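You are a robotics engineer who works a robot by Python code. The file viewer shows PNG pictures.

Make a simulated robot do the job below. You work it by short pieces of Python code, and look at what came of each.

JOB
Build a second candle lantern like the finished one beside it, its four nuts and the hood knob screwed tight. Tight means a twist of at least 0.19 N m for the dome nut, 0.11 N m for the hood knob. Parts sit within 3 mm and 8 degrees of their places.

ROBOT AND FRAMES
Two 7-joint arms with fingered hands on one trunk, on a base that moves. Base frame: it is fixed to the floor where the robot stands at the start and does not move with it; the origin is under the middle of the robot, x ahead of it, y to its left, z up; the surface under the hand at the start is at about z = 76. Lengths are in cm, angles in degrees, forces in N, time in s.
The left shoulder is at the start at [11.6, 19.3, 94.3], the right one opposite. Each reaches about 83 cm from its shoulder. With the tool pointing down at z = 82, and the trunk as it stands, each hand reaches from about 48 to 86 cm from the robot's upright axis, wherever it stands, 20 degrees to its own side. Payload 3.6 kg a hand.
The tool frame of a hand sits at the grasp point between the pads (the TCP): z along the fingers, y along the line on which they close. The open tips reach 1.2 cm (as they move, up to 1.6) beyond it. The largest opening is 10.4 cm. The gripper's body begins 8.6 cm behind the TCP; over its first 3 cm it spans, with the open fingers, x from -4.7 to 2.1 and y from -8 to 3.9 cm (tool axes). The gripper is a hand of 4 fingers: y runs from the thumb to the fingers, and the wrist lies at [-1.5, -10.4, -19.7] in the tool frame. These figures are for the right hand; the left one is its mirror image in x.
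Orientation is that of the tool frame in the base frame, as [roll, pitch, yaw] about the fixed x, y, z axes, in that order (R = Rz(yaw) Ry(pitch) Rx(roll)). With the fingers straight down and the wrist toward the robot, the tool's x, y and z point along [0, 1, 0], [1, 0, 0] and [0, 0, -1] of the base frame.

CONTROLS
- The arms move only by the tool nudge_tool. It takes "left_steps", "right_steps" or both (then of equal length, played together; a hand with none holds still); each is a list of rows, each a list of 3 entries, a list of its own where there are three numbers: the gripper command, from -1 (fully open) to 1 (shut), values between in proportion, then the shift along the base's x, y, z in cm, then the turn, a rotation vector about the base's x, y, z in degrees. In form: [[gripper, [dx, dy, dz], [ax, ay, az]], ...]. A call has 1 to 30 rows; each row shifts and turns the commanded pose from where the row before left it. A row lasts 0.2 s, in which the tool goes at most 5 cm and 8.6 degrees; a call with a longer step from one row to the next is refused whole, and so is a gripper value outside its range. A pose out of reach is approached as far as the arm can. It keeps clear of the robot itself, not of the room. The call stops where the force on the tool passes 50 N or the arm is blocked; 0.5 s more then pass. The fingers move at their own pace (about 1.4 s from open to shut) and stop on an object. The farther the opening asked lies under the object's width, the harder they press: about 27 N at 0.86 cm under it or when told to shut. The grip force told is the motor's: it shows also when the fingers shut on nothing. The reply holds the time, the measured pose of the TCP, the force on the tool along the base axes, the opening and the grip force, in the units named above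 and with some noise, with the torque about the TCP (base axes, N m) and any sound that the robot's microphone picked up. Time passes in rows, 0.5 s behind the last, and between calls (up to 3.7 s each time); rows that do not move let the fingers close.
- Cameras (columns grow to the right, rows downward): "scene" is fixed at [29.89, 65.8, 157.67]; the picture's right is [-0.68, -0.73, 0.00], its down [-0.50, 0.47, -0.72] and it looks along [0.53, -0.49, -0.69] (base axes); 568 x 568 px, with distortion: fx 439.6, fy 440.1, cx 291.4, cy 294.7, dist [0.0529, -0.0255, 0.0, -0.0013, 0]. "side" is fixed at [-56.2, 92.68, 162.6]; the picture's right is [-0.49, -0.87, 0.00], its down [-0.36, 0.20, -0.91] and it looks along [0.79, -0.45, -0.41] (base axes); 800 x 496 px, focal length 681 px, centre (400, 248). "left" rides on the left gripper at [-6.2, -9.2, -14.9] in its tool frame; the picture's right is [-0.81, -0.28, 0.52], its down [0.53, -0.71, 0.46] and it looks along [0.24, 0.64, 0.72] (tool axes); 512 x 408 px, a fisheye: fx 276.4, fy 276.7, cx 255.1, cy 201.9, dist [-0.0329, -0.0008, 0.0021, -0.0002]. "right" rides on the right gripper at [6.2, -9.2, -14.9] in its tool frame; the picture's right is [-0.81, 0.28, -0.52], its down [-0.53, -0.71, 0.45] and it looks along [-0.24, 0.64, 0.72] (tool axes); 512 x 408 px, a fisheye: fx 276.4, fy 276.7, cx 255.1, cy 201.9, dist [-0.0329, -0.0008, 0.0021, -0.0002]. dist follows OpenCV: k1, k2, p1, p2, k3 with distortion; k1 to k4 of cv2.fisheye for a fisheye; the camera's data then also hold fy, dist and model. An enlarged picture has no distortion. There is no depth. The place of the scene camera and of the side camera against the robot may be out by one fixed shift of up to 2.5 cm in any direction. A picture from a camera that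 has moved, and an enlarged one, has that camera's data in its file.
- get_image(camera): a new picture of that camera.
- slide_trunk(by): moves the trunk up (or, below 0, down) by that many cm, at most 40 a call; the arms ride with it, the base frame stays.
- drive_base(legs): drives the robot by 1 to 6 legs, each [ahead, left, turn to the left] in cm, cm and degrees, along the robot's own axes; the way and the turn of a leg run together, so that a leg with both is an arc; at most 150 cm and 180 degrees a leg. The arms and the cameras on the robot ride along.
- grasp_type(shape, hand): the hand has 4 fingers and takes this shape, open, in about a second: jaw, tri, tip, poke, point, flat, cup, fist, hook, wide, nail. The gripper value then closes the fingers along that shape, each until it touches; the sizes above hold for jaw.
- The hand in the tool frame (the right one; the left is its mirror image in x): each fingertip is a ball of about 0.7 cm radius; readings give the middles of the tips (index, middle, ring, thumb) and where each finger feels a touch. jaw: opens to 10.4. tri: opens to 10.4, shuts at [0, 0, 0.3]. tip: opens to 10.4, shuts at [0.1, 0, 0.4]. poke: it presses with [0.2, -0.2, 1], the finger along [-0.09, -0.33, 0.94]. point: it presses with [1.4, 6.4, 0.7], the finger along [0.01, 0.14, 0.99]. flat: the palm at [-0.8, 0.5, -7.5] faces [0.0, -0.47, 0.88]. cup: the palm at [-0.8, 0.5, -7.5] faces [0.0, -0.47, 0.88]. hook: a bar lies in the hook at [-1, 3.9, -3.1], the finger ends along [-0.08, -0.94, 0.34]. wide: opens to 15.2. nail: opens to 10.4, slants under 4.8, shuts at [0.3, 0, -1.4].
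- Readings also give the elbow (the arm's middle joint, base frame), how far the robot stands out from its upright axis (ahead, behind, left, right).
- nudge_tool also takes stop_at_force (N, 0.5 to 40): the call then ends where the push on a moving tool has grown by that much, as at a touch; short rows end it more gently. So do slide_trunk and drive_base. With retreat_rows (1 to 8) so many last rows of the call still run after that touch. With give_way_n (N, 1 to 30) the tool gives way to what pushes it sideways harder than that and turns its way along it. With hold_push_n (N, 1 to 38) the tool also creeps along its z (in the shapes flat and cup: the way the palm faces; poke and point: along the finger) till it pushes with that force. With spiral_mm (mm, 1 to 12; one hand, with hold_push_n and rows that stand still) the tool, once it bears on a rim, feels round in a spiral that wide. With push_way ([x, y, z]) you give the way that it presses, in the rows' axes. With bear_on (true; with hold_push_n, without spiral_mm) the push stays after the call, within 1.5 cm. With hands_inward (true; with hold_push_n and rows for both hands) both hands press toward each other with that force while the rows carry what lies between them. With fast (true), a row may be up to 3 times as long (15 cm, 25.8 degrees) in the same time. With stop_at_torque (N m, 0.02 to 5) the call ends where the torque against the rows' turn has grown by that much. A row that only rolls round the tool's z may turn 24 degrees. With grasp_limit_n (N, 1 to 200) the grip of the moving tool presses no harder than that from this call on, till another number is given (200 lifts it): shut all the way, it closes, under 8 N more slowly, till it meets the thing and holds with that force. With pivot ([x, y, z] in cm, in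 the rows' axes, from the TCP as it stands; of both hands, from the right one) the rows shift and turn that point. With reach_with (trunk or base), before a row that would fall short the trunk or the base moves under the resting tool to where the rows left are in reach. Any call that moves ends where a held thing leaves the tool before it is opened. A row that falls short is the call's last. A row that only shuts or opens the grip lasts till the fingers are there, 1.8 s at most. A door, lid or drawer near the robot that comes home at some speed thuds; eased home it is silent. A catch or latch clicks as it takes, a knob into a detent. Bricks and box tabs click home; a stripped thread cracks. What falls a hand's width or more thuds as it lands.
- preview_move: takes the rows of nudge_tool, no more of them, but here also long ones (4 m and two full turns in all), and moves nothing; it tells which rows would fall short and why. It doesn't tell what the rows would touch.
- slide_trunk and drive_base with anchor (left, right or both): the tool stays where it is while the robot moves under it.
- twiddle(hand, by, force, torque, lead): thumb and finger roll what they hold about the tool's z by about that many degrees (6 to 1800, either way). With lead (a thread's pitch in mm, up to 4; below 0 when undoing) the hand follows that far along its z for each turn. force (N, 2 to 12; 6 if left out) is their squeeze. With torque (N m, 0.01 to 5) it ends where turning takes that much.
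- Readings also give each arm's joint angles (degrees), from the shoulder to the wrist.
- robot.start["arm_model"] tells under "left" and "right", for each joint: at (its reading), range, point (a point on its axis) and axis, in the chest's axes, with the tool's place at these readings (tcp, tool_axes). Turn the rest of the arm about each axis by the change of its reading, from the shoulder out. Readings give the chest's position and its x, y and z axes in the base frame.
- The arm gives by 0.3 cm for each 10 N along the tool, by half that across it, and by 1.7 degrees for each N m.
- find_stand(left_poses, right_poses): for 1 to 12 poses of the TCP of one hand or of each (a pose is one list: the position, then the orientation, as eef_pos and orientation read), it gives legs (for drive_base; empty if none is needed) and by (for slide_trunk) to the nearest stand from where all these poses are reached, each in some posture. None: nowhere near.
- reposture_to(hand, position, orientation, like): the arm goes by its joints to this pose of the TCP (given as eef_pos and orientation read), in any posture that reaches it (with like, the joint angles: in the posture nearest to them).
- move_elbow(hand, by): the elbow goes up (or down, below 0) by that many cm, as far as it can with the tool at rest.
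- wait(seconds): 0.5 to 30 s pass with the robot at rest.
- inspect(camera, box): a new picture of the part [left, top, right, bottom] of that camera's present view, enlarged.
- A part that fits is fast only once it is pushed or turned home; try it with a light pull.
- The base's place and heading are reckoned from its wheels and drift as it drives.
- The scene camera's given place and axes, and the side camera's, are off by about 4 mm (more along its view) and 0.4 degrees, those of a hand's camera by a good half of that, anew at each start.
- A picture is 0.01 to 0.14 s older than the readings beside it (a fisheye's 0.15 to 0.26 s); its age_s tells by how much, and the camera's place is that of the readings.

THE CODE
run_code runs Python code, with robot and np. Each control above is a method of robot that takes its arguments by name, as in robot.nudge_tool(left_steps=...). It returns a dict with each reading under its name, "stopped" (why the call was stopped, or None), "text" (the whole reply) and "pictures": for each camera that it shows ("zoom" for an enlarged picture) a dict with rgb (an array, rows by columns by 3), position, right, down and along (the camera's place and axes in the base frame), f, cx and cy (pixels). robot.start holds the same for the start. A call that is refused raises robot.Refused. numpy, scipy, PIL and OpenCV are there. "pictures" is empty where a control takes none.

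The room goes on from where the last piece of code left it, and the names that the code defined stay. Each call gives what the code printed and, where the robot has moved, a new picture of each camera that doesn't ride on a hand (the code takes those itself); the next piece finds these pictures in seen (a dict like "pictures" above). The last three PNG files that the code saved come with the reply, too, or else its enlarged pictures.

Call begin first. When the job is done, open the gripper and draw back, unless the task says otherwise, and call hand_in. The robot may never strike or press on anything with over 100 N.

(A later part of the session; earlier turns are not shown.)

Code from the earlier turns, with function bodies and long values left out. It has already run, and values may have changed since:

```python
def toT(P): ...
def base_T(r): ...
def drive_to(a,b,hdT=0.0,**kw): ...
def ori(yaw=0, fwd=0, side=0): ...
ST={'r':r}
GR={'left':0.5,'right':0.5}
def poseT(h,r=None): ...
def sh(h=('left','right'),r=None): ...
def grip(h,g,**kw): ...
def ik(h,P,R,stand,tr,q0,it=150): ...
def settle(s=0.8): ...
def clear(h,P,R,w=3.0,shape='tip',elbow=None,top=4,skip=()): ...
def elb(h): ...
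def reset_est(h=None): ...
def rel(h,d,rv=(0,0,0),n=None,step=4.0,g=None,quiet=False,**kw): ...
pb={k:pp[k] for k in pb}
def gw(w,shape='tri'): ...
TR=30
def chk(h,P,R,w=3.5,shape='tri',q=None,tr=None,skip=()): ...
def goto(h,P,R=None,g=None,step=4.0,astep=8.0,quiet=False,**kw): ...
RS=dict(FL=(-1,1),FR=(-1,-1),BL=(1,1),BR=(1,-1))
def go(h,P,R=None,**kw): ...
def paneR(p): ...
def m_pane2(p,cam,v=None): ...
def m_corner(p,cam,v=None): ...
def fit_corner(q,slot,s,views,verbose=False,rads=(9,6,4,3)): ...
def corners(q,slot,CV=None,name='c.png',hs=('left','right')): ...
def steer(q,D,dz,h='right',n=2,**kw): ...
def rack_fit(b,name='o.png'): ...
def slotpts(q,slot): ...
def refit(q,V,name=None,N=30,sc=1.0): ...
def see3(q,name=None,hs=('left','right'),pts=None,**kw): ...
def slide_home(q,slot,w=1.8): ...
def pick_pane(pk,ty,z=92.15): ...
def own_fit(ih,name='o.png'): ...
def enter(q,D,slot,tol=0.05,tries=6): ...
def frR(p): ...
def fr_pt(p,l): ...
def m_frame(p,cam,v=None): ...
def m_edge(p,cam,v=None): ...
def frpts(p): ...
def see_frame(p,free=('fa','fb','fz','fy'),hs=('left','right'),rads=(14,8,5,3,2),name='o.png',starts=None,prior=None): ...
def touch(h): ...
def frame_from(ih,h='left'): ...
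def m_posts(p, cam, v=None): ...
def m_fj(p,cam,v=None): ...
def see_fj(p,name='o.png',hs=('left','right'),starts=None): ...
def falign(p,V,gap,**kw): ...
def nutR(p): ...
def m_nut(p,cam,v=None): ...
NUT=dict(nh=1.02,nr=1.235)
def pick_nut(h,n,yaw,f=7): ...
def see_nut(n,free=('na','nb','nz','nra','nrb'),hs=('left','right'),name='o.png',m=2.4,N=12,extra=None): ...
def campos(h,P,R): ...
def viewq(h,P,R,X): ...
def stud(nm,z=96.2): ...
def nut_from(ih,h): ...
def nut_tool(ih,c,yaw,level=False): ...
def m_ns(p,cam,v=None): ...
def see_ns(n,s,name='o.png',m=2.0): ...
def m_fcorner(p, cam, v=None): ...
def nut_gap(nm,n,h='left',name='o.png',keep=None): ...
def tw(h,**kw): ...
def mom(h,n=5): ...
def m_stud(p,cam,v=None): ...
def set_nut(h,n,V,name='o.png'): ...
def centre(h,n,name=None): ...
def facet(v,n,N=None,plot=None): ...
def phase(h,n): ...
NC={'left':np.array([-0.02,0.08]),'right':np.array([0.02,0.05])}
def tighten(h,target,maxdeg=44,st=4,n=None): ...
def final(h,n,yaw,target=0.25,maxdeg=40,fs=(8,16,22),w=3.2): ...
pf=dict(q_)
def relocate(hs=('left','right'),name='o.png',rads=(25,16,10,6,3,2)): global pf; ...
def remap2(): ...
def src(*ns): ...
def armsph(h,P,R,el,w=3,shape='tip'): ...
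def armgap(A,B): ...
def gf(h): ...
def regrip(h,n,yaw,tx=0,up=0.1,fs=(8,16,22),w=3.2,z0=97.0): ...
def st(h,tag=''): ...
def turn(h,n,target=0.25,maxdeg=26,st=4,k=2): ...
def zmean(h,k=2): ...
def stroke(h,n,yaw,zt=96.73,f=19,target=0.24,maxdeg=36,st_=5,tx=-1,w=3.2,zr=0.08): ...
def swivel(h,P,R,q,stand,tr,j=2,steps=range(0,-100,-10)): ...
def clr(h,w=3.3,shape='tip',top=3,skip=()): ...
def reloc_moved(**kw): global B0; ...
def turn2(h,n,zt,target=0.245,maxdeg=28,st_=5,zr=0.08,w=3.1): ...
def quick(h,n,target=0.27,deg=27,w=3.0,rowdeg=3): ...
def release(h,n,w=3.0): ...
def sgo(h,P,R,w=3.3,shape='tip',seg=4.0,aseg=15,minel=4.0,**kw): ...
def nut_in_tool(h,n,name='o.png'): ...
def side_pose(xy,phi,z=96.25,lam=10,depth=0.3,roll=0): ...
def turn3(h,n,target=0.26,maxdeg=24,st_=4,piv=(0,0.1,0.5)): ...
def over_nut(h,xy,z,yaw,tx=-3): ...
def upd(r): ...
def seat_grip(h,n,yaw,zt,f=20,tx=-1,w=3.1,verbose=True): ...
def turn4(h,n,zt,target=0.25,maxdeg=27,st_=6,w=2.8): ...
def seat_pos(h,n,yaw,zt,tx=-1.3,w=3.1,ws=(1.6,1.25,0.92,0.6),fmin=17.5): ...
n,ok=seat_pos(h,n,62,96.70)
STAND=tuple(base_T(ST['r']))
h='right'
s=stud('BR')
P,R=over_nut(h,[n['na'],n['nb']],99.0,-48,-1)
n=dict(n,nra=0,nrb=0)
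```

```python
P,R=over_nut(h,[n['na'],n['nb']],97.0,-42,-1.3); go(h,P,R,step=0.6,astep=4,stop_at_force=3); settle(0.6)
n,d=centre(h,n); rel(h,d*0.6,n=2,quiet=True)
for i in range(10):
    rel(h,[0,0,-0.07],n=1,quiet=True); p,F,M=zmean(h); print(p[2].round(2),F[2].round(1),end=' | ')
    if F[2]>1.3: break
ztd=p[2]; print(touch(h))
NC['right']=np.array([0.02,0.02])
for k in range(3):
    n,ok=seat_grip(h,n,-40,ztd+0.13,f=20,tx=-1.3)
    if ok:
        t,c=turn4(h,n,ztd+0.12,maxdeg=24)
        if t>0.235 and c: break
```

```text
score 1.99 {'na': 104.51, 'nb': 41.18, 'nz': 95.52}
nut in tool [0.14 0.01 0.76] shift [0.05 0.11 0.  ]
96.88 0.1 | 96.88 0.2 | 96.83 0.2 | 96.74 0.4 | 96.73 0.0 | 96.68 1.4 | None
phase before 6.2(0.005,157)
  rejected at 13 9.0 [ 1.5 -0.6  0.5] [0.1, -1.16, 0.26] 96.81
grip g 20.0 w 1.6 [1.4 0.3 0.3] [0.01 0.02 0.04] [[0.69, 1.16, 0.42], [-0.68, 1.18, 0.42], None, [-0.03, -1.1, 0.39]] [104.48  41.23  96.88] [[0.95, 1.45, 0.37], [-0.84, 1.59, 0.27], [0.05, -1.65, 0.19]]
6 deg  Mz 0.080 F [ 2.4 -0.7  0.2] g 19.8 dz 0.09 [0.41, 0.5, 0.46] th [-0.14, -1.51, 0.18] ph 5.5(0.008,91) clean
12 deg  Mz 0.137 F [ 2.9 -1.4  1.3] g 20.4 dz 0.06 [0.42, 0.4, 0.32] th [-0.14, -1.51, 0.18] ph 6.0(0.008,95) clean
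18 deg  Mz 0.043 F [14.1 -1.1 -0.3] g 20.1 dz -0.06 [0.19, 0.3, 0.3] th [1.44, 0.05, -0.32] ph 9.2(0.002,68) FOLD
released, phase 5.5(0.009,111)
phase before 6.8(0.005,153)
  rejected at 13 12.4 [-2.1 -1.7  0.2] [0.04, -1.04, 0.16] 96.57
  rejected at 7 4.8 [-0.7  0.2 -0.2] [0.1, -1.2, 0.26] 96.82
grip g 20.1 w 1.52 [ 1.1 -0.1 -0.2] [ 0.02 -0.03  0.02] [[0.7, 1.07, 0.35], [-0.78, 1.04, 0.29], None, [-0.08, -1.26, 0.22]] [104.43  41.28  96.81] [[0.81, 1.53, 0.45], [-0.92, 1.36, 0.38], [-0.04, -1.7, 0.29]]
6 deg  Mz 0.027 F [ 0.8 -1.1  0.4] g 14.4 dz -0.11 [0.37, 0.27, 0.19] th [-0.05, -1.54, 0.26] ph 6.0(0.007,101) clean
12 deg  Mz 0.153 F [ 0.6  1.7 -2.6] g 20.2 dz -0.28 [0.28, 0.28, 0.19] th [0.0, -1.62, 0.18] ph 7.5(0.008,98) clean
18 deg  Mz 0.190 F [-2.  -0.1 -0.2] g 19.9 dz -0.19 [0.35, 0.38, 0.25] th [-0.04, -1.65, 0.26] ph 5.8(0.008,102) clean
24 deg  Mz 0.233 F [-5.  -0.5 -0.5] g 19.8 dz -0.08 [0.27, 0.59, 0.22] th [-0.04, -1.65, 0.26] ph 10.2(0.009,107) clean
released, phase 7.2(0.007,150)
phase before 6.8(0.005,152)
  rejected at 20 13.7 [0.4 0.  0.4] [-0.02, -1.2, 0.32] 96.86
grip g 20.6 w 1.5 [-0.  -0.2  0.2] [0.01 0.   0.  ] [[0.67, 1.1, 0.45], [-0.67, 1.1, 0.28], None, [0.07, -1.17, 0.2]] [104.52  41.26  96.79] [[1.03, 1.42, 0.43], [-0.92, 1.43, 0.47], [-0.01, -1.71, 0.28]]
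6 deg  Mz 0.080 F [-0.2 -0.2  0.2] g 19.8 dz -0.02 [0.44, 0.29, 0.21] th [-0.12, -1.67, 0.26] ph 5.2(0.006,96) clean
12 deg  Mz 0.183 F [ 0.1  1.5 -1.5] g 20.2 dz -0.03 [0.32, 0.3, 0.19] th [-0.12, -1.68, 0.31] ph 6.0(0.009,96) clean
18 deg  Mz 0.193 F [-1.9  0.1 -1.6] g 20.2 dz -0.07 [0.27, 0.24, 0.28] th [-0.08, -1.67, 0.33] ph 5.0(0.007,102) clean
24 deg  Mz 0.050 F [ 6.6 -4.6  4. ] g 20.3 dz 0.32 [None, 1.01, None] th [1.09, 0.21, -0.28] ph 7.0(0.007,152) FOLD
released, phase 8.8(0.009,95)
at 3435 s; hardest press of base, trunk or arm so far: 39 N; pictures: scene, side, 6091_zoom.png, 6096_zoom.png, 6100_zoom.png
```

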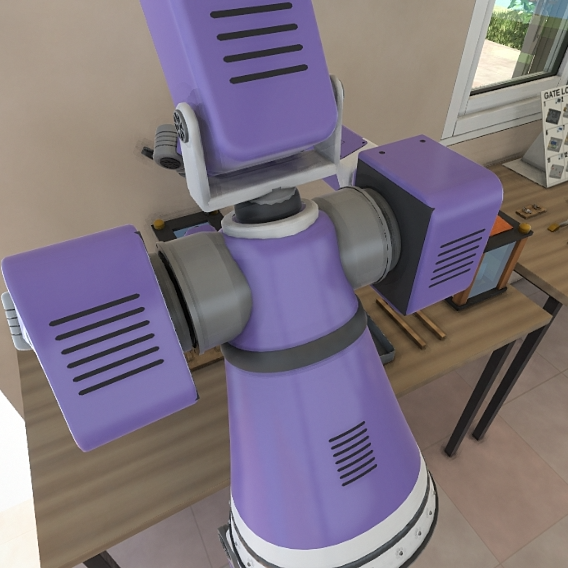

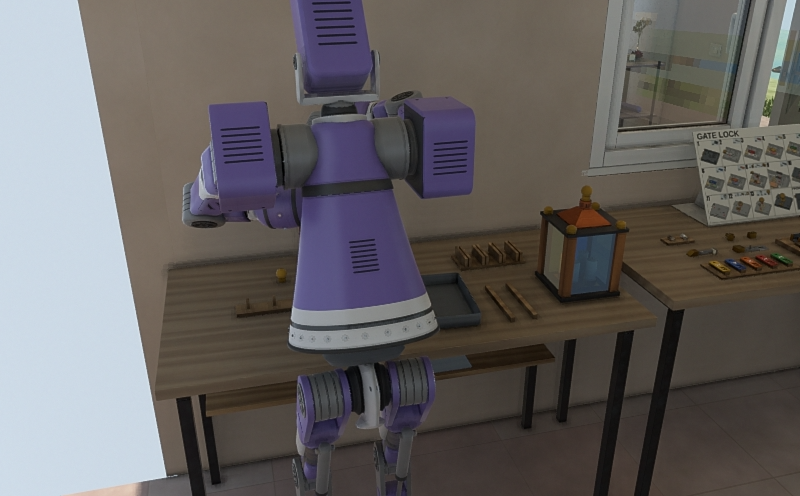

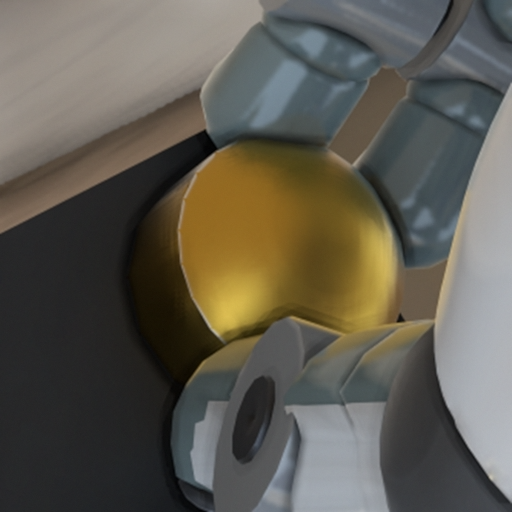

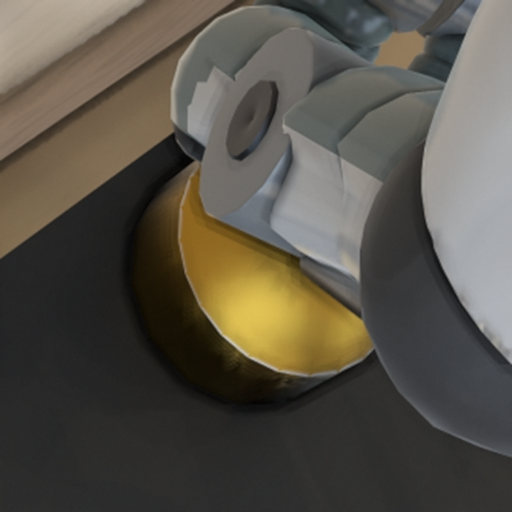

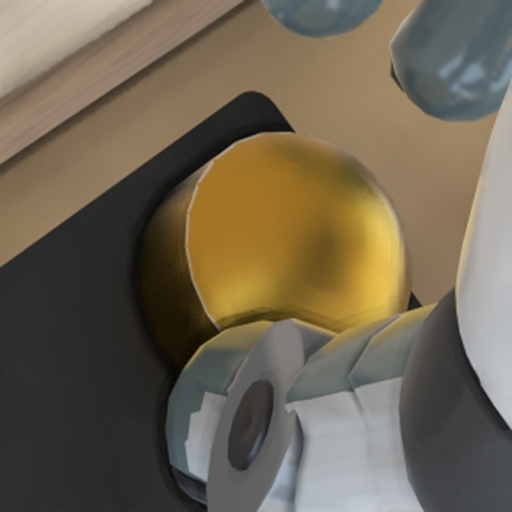

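```python
rel(h,[0,0,0.8],n=2,quiet=True); settle(0.6); reset_est(h)
P,R=over_nut(h,[n['na'],n['nb']],97.2,-40,-1.3); goto(h,P,R,astep=6,step=1,quiet=True); settle(0.8); n,d=centre(h,n); print('phase',phase(h,n),phase(h,n))
rel(h,[0,0,3],n=3,quiet=True); go(h,[97,39,103],ori(-40),step=2); go('left',[85,60,102],ori(-15,20,0)); go('left',[90,66,106],ori(-35,5,-8)); sgo(h,np.array([92,28,105.]),ori(40,0,12),shape='tri',step=3); settle(0.6)
V=reloc_moved(); print(pb['a'],pb['b'],pb['yaw'],pf['fz'])
for nm in RS:
    s=stud(nm); m,_=see_nut(dict(NUT,na=s[0],nb=s[1],nz=95.35),name=None); print(nm,'off stud %.2f %.2f  above frame %.2f tilt %.1f %.1f'%(m['na']-s[0],m['nb']-s[1],m['nz']-pf['fz'],m['nra'],m['nrb']))
```

```text
score 1.95 {'na': 104.49, 'nb': 41.2, 'nz': 95.45}
nut in tool [ 0.14 -0.08  1.05] shift [0.   0.15 0.  ]
phase 6.0(0.007,150) 6.0(0.006,150)
right [ 91.99  28.   105.14] [ 117   72 -104  101  114  -42  -20] [ 58.59   5.41 126.56] [(11.5, 'wall', 30), (12.2, 'rodFR', 24), (13.0, 'top', 24)]
a=97.940(0.06) b=48.227(0.06) yaw=-1.403(0.08) fa=97.867(0.05) fb=48.262(0.06) fz=95.285(0.03) fy=-1.403(0.12) | n,med [(469, 0.56), (454, 0.57)]
moved [0.11 0.01 0.  ] 0.0774672629166544
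97.93957341797952 48.22737679737773 -1.4031167171460228 95.28535505309301
score 2.29 {'na': 91.3, 'nb': 55.16, 'nz': 95.36, 'nra': -0.29, 'nrb': -0.07}
FL off stud -0.01 -0.04  above frame 0.07 tilt -0.3 -0.1
score 2.34 {'na': 90.98, 'nb': 41.59, 'nz': 95.34, 'nra': 0.64, 'nrb': -0.13}
FR off stud 0.00 -0.01  above frame 0.06 tilt 0.6 -0.1
score 2.26 {'na': 104.85, 'nb': 54.82, 'nz': 95.32, 'nra': -0.4, 'nrb': 1.49}
BL off stud -0.05 -0.04  above frame 0.04 tilt -0.4 1.5
score 2.16 {'na': 104.56, 'nb': 41.26, 'nz': 95.32, 'nra': 0.7, 'nrb': 0.47}
BR off stud -0.01 0.00  above frame 0.03 tilt 0.7 0.5
at 3449 s; hardest press of base, trunk or arm so far: 39 N; pictures: scene, side, o.png
```

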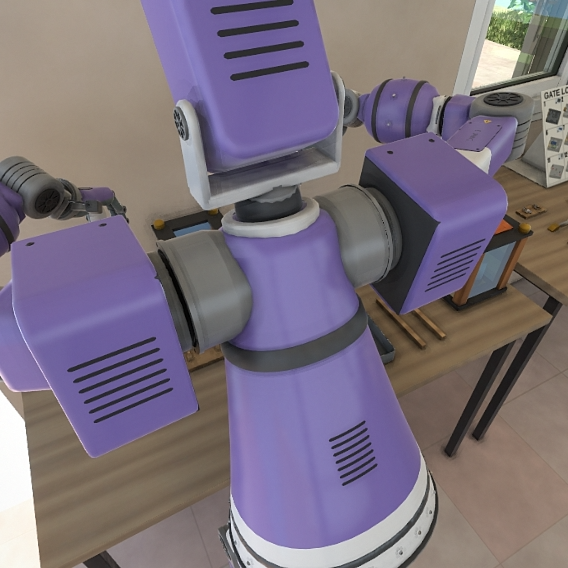

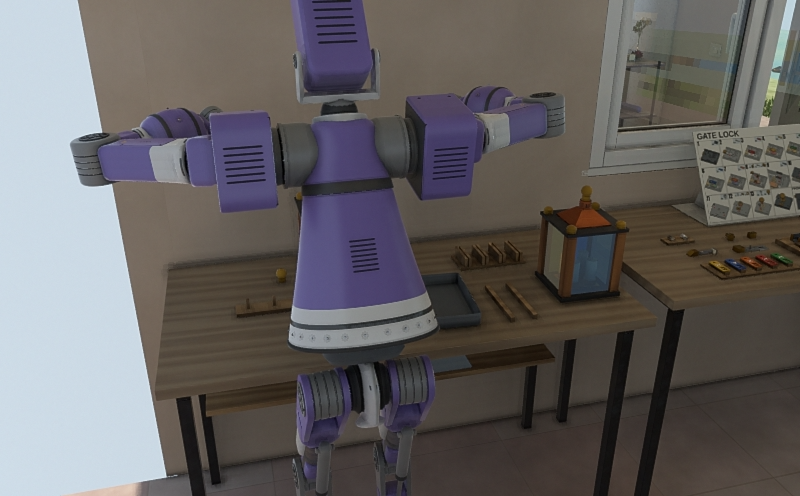

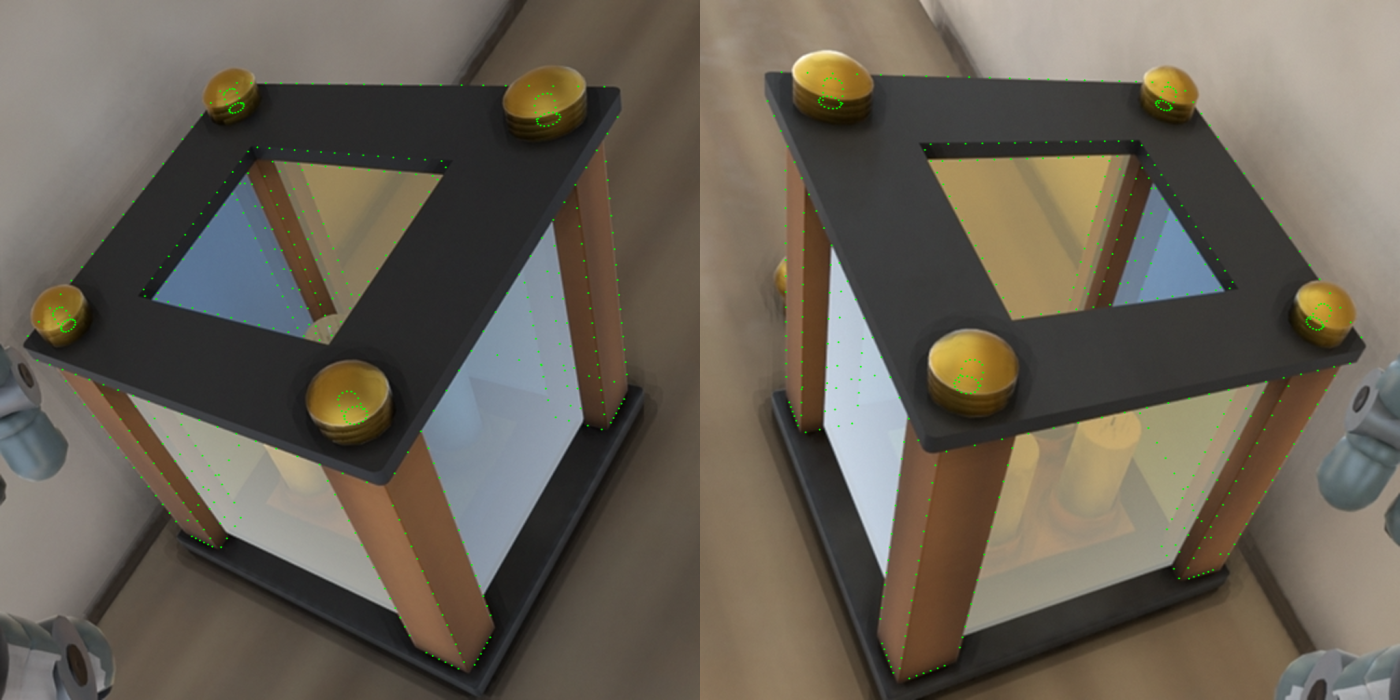

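```python
s=stud('FR'); q=ST['r']['right_joint angles']
for y,z in((0,104),(-40,102),(-70,100),(-85,96.8),(-100,96.8),(-112,96.8)):
    P,R=over_nut('right',s,z,y,-1); e,q,el=ik('right',P,R,STAND,TR,q); print(y,e,q.astype(int).tolist(),el,clear('right',P,R,3.1,'tri',el,3,skip=('rodFR','top')))
```

```text
0 0.0 [124, 47, -108, 122, 55, -71, 84] [ 69.  14. 129.] [(11.1, 'rodBR', 29), (12.3, 'wall', 30), (12.5, 'rodFL', 24)]
-40 0.0 [119, 32, -106, 114, 60, -97, 122] [ 74.  20. 128.] [(10.1, 'rodBR', 25), (11.1, 'rodFL', 23), (13.9, 'wall', 30)]
-70 0.0 [113, 24, -103, 100, 69, -109, 145] [ 76.  25. 126.] [(9.4, 'rodFL', 22), (10.3, 'rodBR', 24), (14.0, 'wall', 0)]
-85 0.01 [108, 20, -103, 91, 72, -112, 155] [ 77.  27. 123.] [(8.4, 'rodFL', 22), (10.6, 'rodBR', 24), (11.0, 'wall', 0)]
-100 0.0 [109, 17, -103, 83, 81, -113, 165] [ 77.  28. 123.] [(8.3, 'wall', 0), (8.4, 'rodFL', 22), (11.2, 'rodBR', 22)]
-112 0.53 [109, 14, -105, 74, 88, -113, 170] [ 77.  30. 124.] [(6.5, 'wall', 0), (8.5, 'rodFL', 22), (10.6, 'rodBR', 22)]
at 3449 s; hardest press of base, trunk or arm so far: 39 N; pictures: none, as the robot has not moved
```

```python
h='right'; nBR=dict(n); n=dict(NUT,na=s[0],nb=s[1],nz=95.36,nra=0,nrb=0)
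go('left',[90,70,104],ori(-45,10,-15)); 
sgo(h,np.array([91,38,103.]),ori(-30),shape='tri',step=3); P,R=over_nut(h,s,99,-55,-1.3); go(h,P,R,step=1.5); sh(h)
P,R=over_nut(h,s,97.0,-55,-1.3); go(h,P,R,step=0.6,stop_at_force=3); settle(0.6)
n,d=centre(h,n,name='o.png'); rel(h,d*0.6,n=2,quiet=True)
for i in range(10):
    rel(h,[0,0,-0.07],n=1,quiet=True); p,F,M=zmean(h); print(p[2].round(2),F[2].round(1),end=' | ')
    if F[2]>1.3: break
ztd=p[2]; print(touch(h))
n,ok=seat_grip(h,n,-55,ztd+0.08,f=20,tx=-1.3)
if ok: t,c=turn4(h,n,ztd+0.05,maxdeg=24,target=0.235)
```

```text
right [ 91.01  38.06 102.82] [ 121   42 -109  119   57  -88  110] [ 71.27  15.48 129.32] [(4.8, 'rodFR', 23), (6.5, 'top', 23), (10.6, 'rodBR', 24)]
right t=3456 stop None T [90.94 41.64 99.  ] rv [ -0.4  -1.  -55.2] F [-0.1 -0.7 -0.2] M [ 0.01 -0.02  0.01] w 3.09 f 0.1 j [ 114   26 -107  107   63 -102  136]
score 2.24 {'na': 90.92, 'nb': 41.55, 'nz': 95.4}
nut in tool [ 0.02 -0.05  0.72] shift [-0.04  0.06  0.  ]
96.97 0.0 | 96.85 -0.2 | 96.67 0.2 | 96.67 -0.0 | 96.74 0.6 | 96.72 3.1 | None
phase before 8.5(0.003,165)
  rejected at 13 9.5 [ 0.1 -0.3  0.1] [-0.04, -1.2, 0.22] 96.85
  rejected at 20 14.1 [0.4 0.4 0. ] [0.09, -1.23, 0.26] 96.83
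  rejected at 20 13.9 [ 0.5 -1.1 -1.2] [0.01, -1.25, 0.32] 96.7
  rejected at 20 14.0 [-0.5 -1.3 -0.2] [-0.03, -1.15, 0.28] 96.75
at 3510 s; hardest press of base, trunk or arm so far: 39 N; pictures: scene, side, o.png
```

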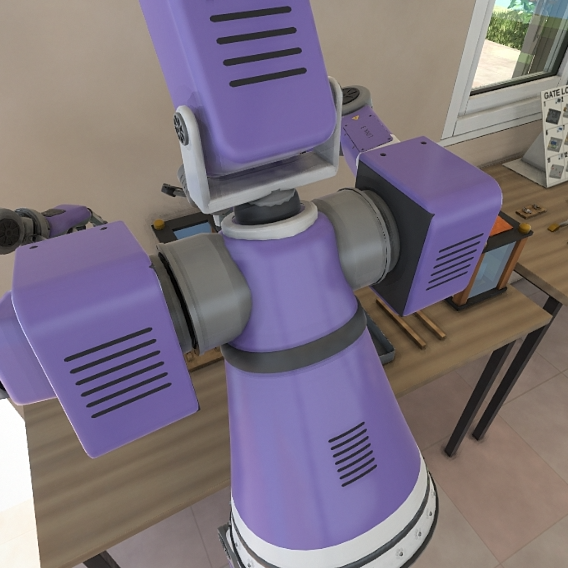

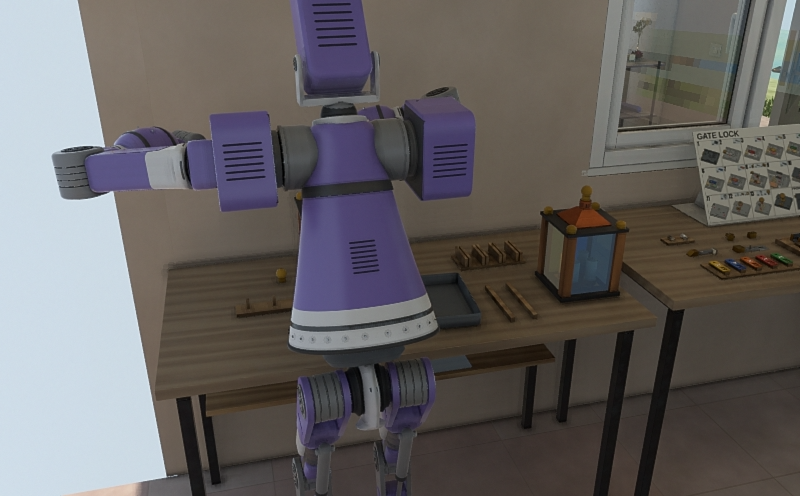

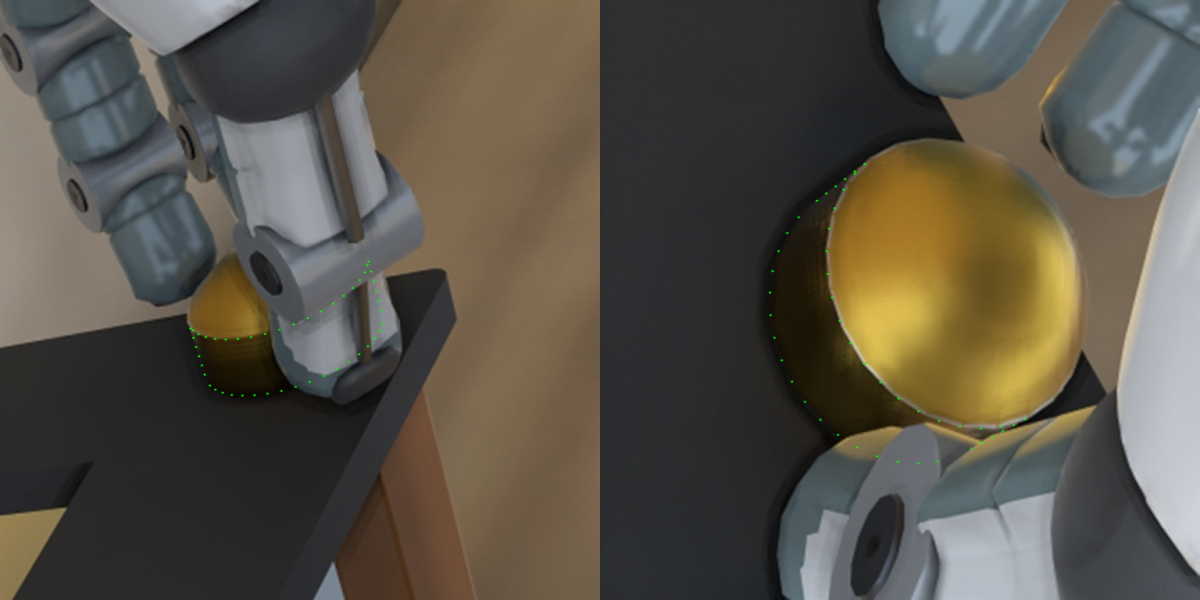

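```python
for k in range(2):
    n,ok=seat_grip(h,n,-55,ztd+0.03,f=20,tx=-1.0)
    if not ok:
        for ff in (7,13,20): grip(h,1,grasp_limit_n=ff); F,T=st(h,str(ff))
        ok=bool(T and T[0] and T[1] and T[3] and max(T[i][2] for i in(0,1,3))<0.6 and np.linalg.norm(F)<4)
    if ok: t,c=turn4(h,n,ztd+0.0,maxdeg=24,target=0.235); break
    grip(h,gw(3.1))
```

```text
phase before 8.8(0.003,166)
  rejected at 7 5.7 [-0.5 -0.2  0. ] [0.07, -1.21, 0.24] 96.76
  rejected at 7 4.0 [ 0.7 -1.8  0.4] [0.11, -1.16, 0.32] 96.77
grip g 19.7 w 1.47 [-0.4 -1.   0.2] [0.02 0.03 0.01] [[0.62, 1.2, 0.34], [-0.75, 1.12, 0.35], None, [-0.12, -1.06, 0.2]] [91.04 41.72 96.8 ] [[0.75, 1.48, 0.41], [-1.03, 1.35, 0.44], [-0.06, -1.58, 0.31]]
6 deg  Mz 0.140 F [ 3.3  1.7 -0.4] g 19.7 dz -0.01 [0.38, 0.19, 0.22] th [-0.28, -1.57, 0.3] ph 7.5(0.003,102) clean
12 deg  Mz 0.153 F [ 3.6  0.8 -0.7] g 19.7 dz -0.04 [0.31, 0.17, 0.24] th [-0.16, -1.56, 0.26] ph 8.0(0.003,97) clean
18 deg  Mz 0.110 F [ 1.6 -0.1  0.2] g 19.3 dz -0.20 [0.38, 1.02, 0.18] th [0.08, -1.43, 0.3] ph 4.0(0.002,79) FOLD
released, phase 4.0(0.004,164)
at 3551 s; hardest press of base, trunk or arm so far: 39 N; pictures: scene, side, 6362_zoom.png, 6367_zoom.png, 6371_zoom.png
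```

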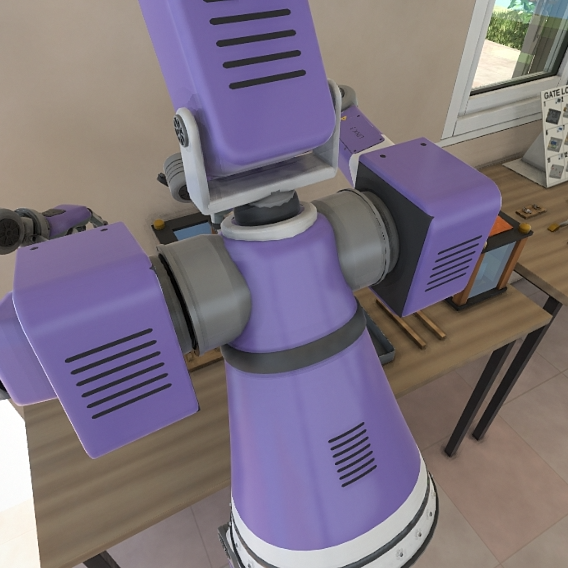

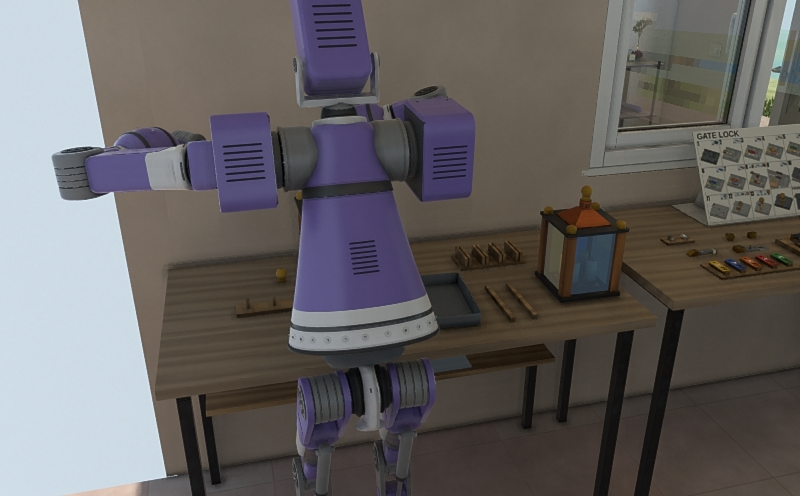

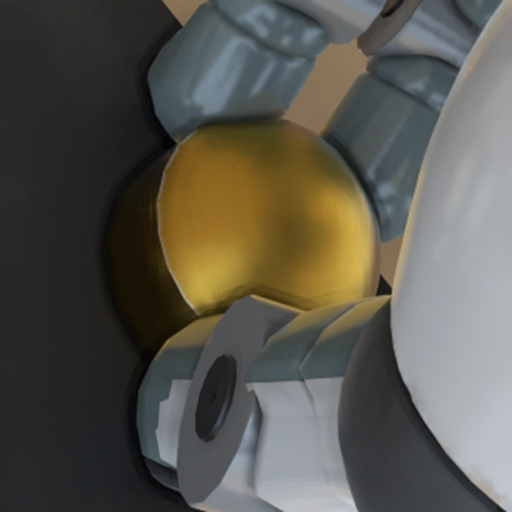

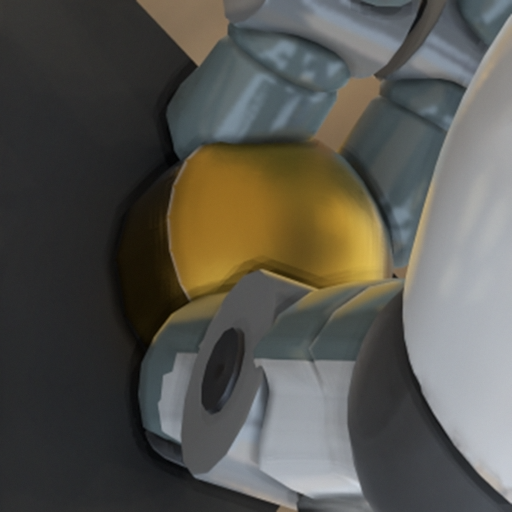

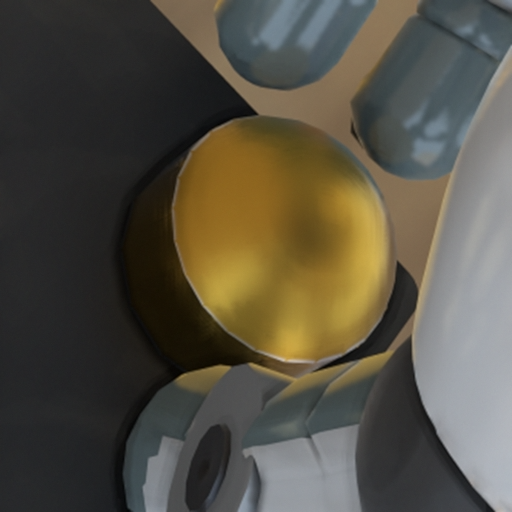

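```python
for k in range(4):
    n,ok=seat_grip(h,n,-55,ztd+0.07,f=20,tx=-1.3)
    if ok:
        t,c=turn4(h,n,ztd+0.04,maxdeg=27,target=0.235)
        if t>0.225 and c: break
```

```text
phase before 4.8(0.003,166)
  rejected at 13 9.8 [-0.8  0.4 -0.5] [0.07, -1.15, 0.09] 96.59
  rejected at 7 5.0 [-0.6  0.4  0.3] [0.05, -1.17, 0.19] 96.68
  rejected at 7 4.8 [ 0.7 -0.7  0. ] [0.03, -1.19, 0.3] 96.81
grip g 20.3 w 1.37 [ 1.4  0.8 -1.6] [ 0.02 -0.01  0.02] [[0.6, 1.09, 0.36], [-0.79, 1.16, 0.18], None, [0.06, -1.08, 0.24]] [90.97 41.68 96.72] [[0.87, 1.58, 0.35], [-0.99, 1.43, 0.35], [0.05, -1.64, 0.25]]
6 deg  Mz 0.063 F [ 2.2  1.2 -0.2] g 19.9 dz -0.08 [0.3, 0.28, 0.12] th [-0.15, -1.6, 0.25] ph 8.8(0.003,96) clean
12 deg  Mz 0.150 F [3.8 0.8 0. ] g 20.3 dz -0.04 [0.36, 0.32, 0.2] th [-0.2, -1.7, 0.28] ph 8.2(0.003,99) clean
18 deg  Mz 0.123 F [-3.  -2.2 -2.6] g 19.9 dz -0.06 [0.41, 0.26, 0.19] th [0.03, -1.69, 0.3] ph 4.5(0.003,99) clean
24 deg  Mz 0.200 F [-2.3 -1.7 -1.5] g 19.8 dz -0.09 [0.33, 0.3, 0.15] th [-0.07, -1.73, 0.31] ph 5.5(0.003,99) clean
28 deg  Mz 0.180 F [-3.1 -1.1 -1.6] g 19.7 dz -0.09 [0.27, 0.23, 0.28] th [-0.07, -1.73, 0.31] ph 4.5(0.003,95) clean
released, phase 3.8(0.003,167)
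phase before 4.0(0.004,166)
grip g 19.9 w 1.37 [ 1.8 -2.2 -0.4] [-0.02  0.    0.  ] [[0.62, 1.07, 0.37], [-0.63, 1.09, 0.46], None, [-0.09, -1.23, 0.35]] [90.99 41.53 96.76] [[0.78, 1.34, 0.49], [-0.88, 1.34, 0.4], [-0.05, -1.78, 0.22]]
6 deg  Mz 0.043 F [ 2.3 -1.2  0.1] g 19.8 dz -0.01 [0.29, 0.32, 0.2] th [-0.05, -1.71, 0.29] ph 2.5(0.003,100) clean
12 deg  Mz 0.157 F [ 4.  -0.   0.1] g 20.3 dz -0.02 [0.51, 0.3, 0.13] th [0.02, -1.75, 0.36] ph 1.0(0.003,93) clean
18 deg  Mz 0.193 F [ 4.7  0.9 -0.1] g 20.3 dz -0.17 [0.38, 0.38, 0.2] th [0.1, -1.67, 0.27] ph 3.0(0.003,91) clean
22 deg  Mz 0.220 F [ 6.2 -0.1 -0.1] g 20.0 dz -0.17 [0.32, 0.26, 0.24] th [0.03, -1.74, 0.29] ph 14.8(0.003,85) clean
25 deg  Mz 0.227 F [ 7.9  1.3 -0.6] g 20.5 dz -0.14 [0.35, 0.24, 0.26] th [-0.12, -1.73, 0.24] ph 0.2(0.002,84) clean
released, phase 1.2(0.007,170)
at 3645 s; hardest press of base, trunk or arm so far: 39 N; pictures: scene, side, 6581_zoom.png, 6586_zoom.png, 6590_zoom.png
```

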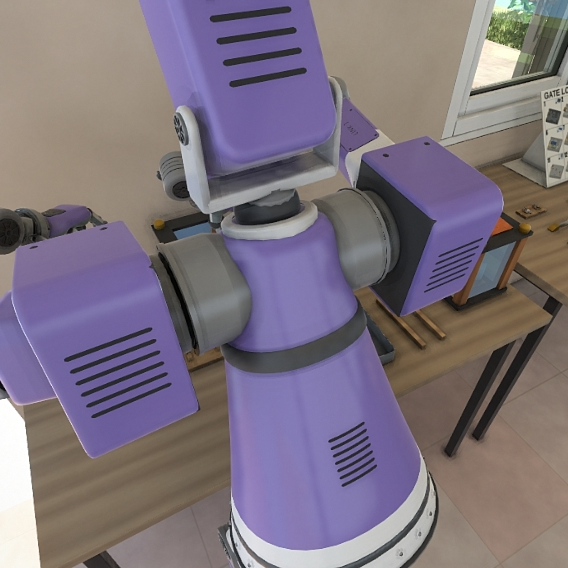

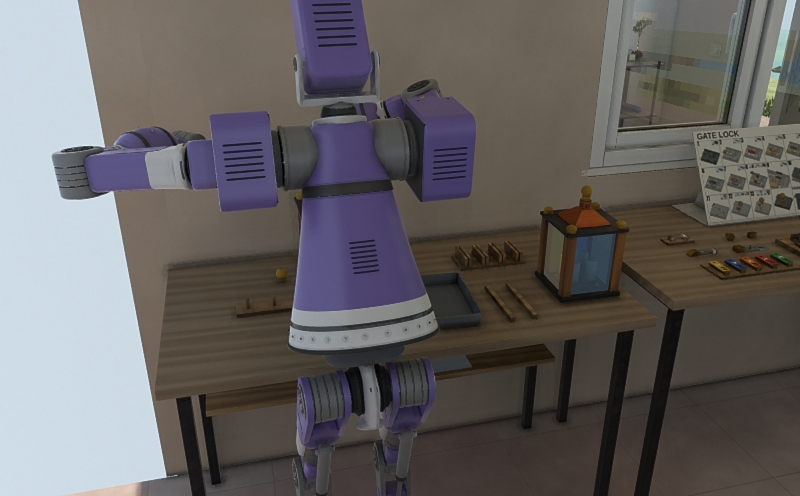

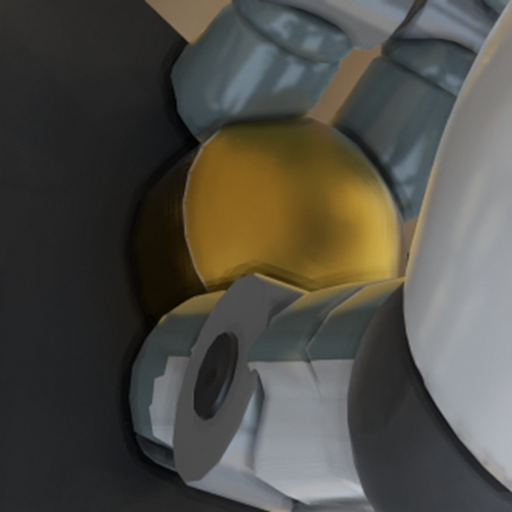

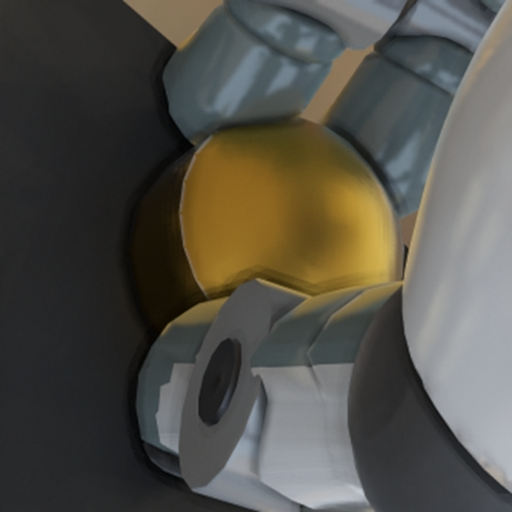

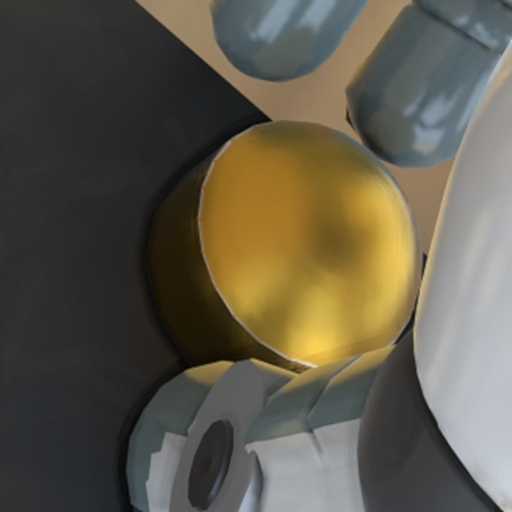

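```python
for k in range(3):
    n,ok=seat_grip(h,n,-52,ztd+0.07,f=23,tx=-1.3)
    if ok:
        t,c=turn4(h,n,ztd+0.04,maxdeg=33,target=0.26,st_=7)
        if t>0.245 and c: break
```

```text
phase before 1.5(0.004,170)
grip g 23.2 w 1.47 [ 2.   1.5 -0.3] [ 0.01  0.02 -0.01] [[0.6, 1.17, 0.28], [-0.81, 1.05, 0.4], None, [-0.13, -1.18, 0.19]] [91.11 41.65 96.81] [[0.75, 1.48, 0.37], [-1.09, 1.39, 0.36], [-0.05, -1.63, 0.14]]
7 deg  Mz 0.037 F [ 4.3 -0.3 -0.8] g 22.5 dz -0.03 [0.4, 0.34, 0.3] th [-0.3, -1.62, 0.24] ph 0.5(0.003,100) clean
14 deg  Mz 0.147 F [2.2 2.  0.2] g 23.0 dz -0.03 [0.23, 0.4, 0.27] th [-0.23, -1.63, 0.33] ph 0.0(0.003,102) clean
21 deg  Mz 0.227 F [ 1.   2.3 -0.4] g 22.6 dz 0.07 [0.23, 0.3, 0.2] th [-0.31, -1.65, 0.21] ph 10.5(0.003,103) clean
25 deg  Mz 0.003 F [-0.1 -1.2 -2.1] g 22.8 dz -0.08 [0.31, 0.75, 0.06] th [0.27, -1.63, 0.36] ph 3.2(0.003,78) clean
32 deg  Mz 0.007 F [ 3.1 -0.8 -1.6] g 23.1 dz -0.19 [0.22, 1.06, 0.04] th [0.0, -1.43, 0.17] ph 6.0(0.002,74) FOLD
released, phase 5.8(0.004,163)
phase before 6.0(0.003,168)
grip g 23.3 w 1.38 [-0.7 -1.2  0.4] [-0.01  0.02  0.02] [[0.7, 1.08, 0.41], [-0.5, 1.08, 0.3], None, [0.09, -1.24, 0.28]] [90.93 41.58 96.89] [[0.86, 1.48, 0.5], [-0.77, 1.44, 0.33], [-0.01, -1.55, 0.32]]
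7 deg  Mz 0.083 F [ 0.2 -0.2  0.4] g 22.7 dz -0.00 [0.42, 0.35, 0.28] th [-0.05, -1.69, 0.32] ph 4.8(0.003,93) clean
14 deg  Mz 0.103 F [-1.3 -0.6 -0. ] g 22.8 dz -0.00 [0.2, 0.61, 0.34] th [0.09, -1.61, 0.25] ph 3.2(0.003,94) clean
21 deg  Mz 0.110 F [ 0.8  0.9 -0.8] g 22.8 dz -0.20 [0.24, 0.71, 0.19] th [0.49, -1.62, 0.27] ph 5.5(0.003,76) clean
28 deg  Mz 0.047 F [0.9 2.4 0. ] g 22.6 dz -0.17 [0.22, 1.07, 0.07] th [0.14, -1.37, 0.14] ph 1.5(0.006,69) FOLD
released, phase 6.0(0.004,161)
phase before 6.0(0.003,168)
grip g 22.5 w 1.31 [ 1.  -0.7  0.4] [-0.01  0.03  0.06] [[0.67, 1.08, 0.23], [-0.74, 1.07, 0.33], None, [0.05, -1.21, 0.23]] [90.76 41.65 96.75] [[0.8, 1.49, 0.43], [-0.89, 1.46, 0.45], [0.07, -1.58, 0.32]]
7 deg  Mz 0.133 F [-0.1  1.5  0. ] g 23.2 dz 0.00 [0.3, 0.31, 0.18] th [-0.21, -1.47, 0.33] ph 2.8(0.004,101) clean
14 deg  Mz 0.063 F [-8.2  0.1  0.5] g 23.4 dz -0.07 [0.37, 0.21, 0.32] th [0.12, -1.49, 0.34] ph 6.0(0.002,108) clean
released, phase 13.8(0.003,166)
at 3751 s; hardest press of base, trunk or arm so far: 39 N; pictures: scene, side, 6844_zoom.png, 6849_zoom.png, 6853_zoom.png
```

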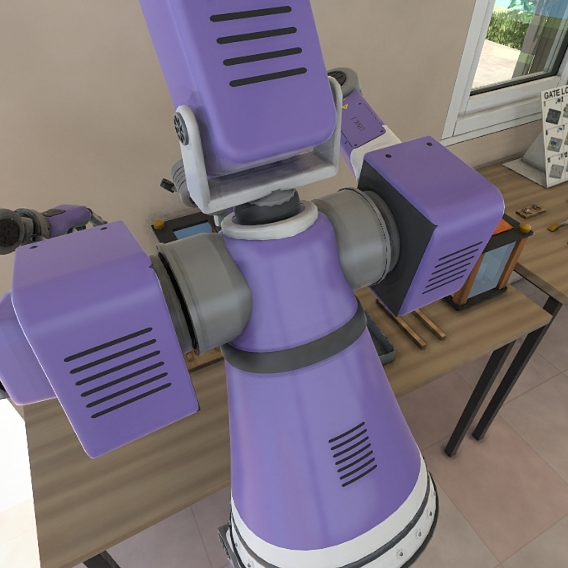

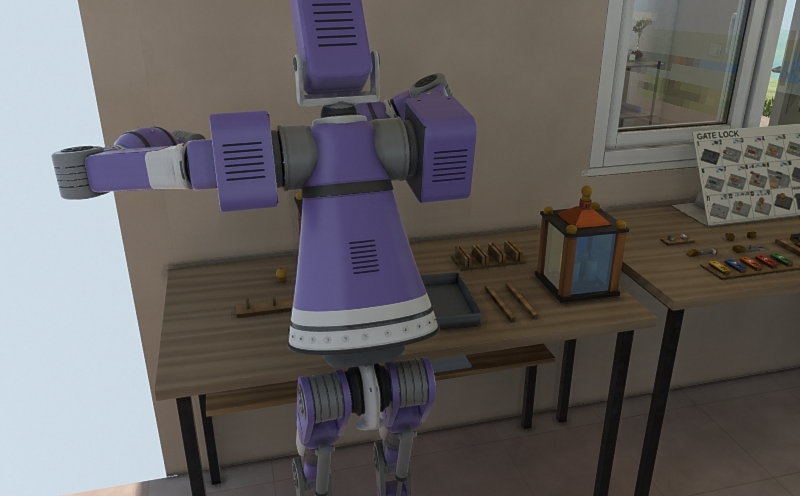

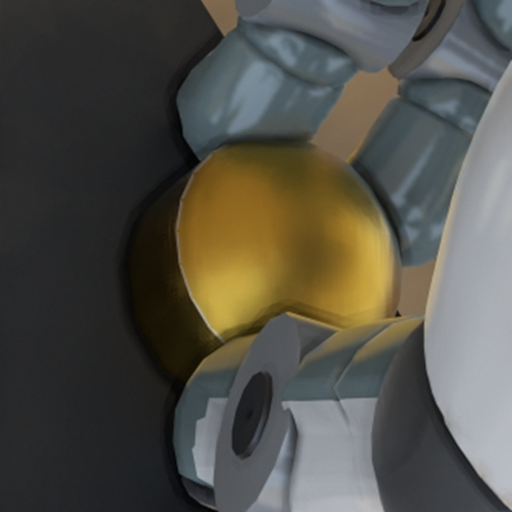

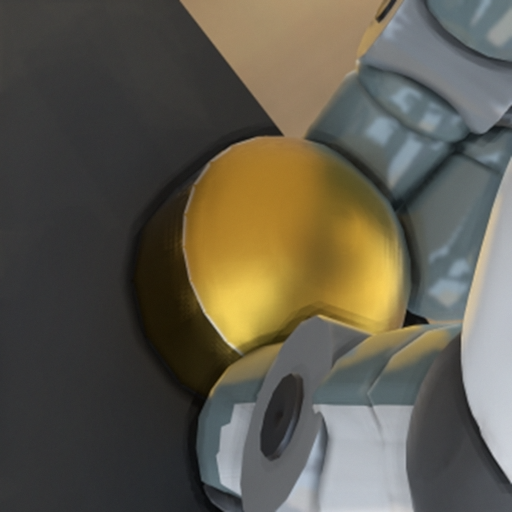

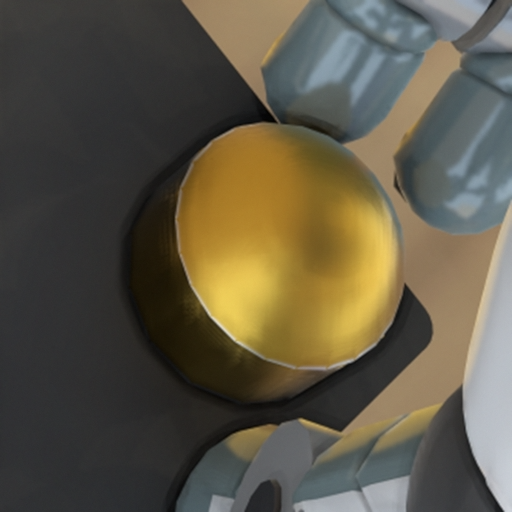

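```python
for k in range(4):
    n,ok=seat_grip(h,n,-55,ztd+0.06,f=19.5,tx=-1.3)
    if ok:
        t,c=turn4(h,n,ztd+0.04,maxdeg=27,target=0.235,st_=6)
        if t>0.22 and c: break
```

```text
phase before 14.5(0.006,164)
  rejected at 7 7.2 [-0.2  0.6  0.8] [-0.01, -1.16, 0.22] 96.69
  rejected at 7 4.7 [-1.3  1.1 -0.5] [0.03, -1.2, 0.32] 96.81
grip g 19.3 w 1.66 [-1.8  2.4 -0.6] [0.01 0.02 0.04] [[0.65, 1.2, 0.42], [-0.63, 1.09, 0.43], None, [-0.06, -1.09, 0.34]] [90.89 41.73 96.89] [[0.8, 1.59, 0.38], [-0.91, 1.56, 0.35], [0.09, -1.61, 0.34]]
6 deg  Mz 0.050 F [-1.7  2.   0.3] g 19.3 dz 0.09 [0.28, 0.39, 0.21] th [-0.11, -1.58, 0.25] ph 14.0(0.003,99) clean
12 deg  Mz 0.157 F [0.6 0.9 1.1] g 19.1 dz -0.00 [0.27, 0.36, 0.25] th [-0.2, -1.63, 0.32] ph 13.5(0.003,100) clean
18 deg  Mz 0.020 F [-3.   4.9 -0.2] g 19.7 dz -0.23 [0.28, 0.63, 0.1] th [0.6, -1.08, 0.06] ph 2.2(0.004,63) FOLD
released, phase 9.5(0.004,169)
phase before 9.0(0.003,169)
  rejected at 7 5.1 [ 0.1 -0.   0. ] [0.07, -1.2, 0.04] 96.58
grip g 19.8 w 1.68 [-1.4  0.7 -0. ] [ 0.04 -0.02 -0.07] [[0.68, 1.12, 0.35], [-0.76, 1.02, 0.26], None, [-0.11, -1.19, 0.23]] [90.85 41.54 96.71] [[0.96, 1.51, 0.32], [-0.98, 1.41, 0.37], [-0.02, -1.65, 0.29]]
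6 deg  Mz 0.033 F [-0.2  0.8 -0.2] g 19.6 dz -0.03 [0.28, 0.27, 0.17] th [-0.27, -1.73, 0.32] ph 8.0(0.003,103) clean
12 deg  Mz 0.157 F [-2.2  1.  -0.3] g 19.5 dz -0.10 [0.22, 0.26, 0.21] th [-0.21, -1.65, 0.2] ph 7.5(0.003,102) clean
18 deg  Mz 0.157 F [-7.6 -0.1  0.2] g 19.3 dz -0.08 [0.27, 0.52, 0.33] th [0.03, -1.63, 0.33] ph 8.5(0.002,107) clean
released, phase 8.8(0.004,169)
phase before 9.5(0.005,169)
grip g 19.8 w 1.51 [ 0.1 -0.5  2.2] [-0.01 -0.02 -0.07] [[0.74, 1.05, 0.43], [-0.59, 1.17, 0.47], None, [-0.06, -1.25, 0.4]] [90.96 41.62 96.86] [[0.9, 1.48, 0.48], [-0.94, 1.34, 0.2], [0.06, -1.66, 0.14]]
6 deg  Mz 0.030 F [ 1.2 -0.5  3.2] g 19.0 dz 0.07 [0.45, 0.45, 0.4] th [-0.19, -1.59, 0.21] ph 8.0(0.003,99) clean
12 deg  Mz 0.050 F [-0.4 -0.8  5. ] g 19.4 dz 0.03 [0.45, 0.4, 0.41] th [-0.16, -1.65, 0.23] ph 6.5(0.004,96) clean
18 deg  Mz 0.037 F [ 2.7  0.8 10.8] g 4.9 dz 0.56 [0.63, 0.92, 0.48] th [0.45, -1.21, 0.14] ph 3.5(0.009,64) FOLD
released, phase 9.5(0.011,144)
phase before 7.5(0.006,166)
  rejected at 19.5 4.9 [-2.  -0.1  9.2] [-0.01, -0.94, 0.58] 97.43
grip g 19.4 w 1.69 [-3.1 -0.3 -0.4] [ 0.02  0.02 -0.02] [[0.62, 1.19, 0.34], [-0.61, 1.11, 0.21], None, [0.0, -1.07, 0.29]] [90.78 41.68 96.78] [[0.82, 1.64, 0.26], [-0.94, 1.44, 0.39], [0.01, -1.63, 0.23]]
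6 deg  Mz 0.097 F [ 0.4  0.5 -0.1] g 19.6 dz 0.04 [0.36, 0.4, 0.36] th [-0.11, -1.65, 0.27] ph 8.8(0.002,97) clean
12 deg  Mz 0.160 F [-0.   0.9  2.8] g 19.3 dz 0.07 [0.53, 0.48, 0.39] th [-0.06, -1.56, 0.32] ph 6.8(0.002,101) clean
18 deg  Mz 0.017 F [-2.9  0.6 11.1] g 5.2 dz 0.48 [0.74, 1.01, 0.59] th [0.12, -1.32, 0.17] ph 4.8(0.006,91) FOLD
released, phase 9.5(0.008,167)
at 3904 s; hardest press of base, trunk or arm so far: 39 N; pictures: scene, side, 7191_zoom.png, 7196_zoom.png, 7200_zoom.png
```

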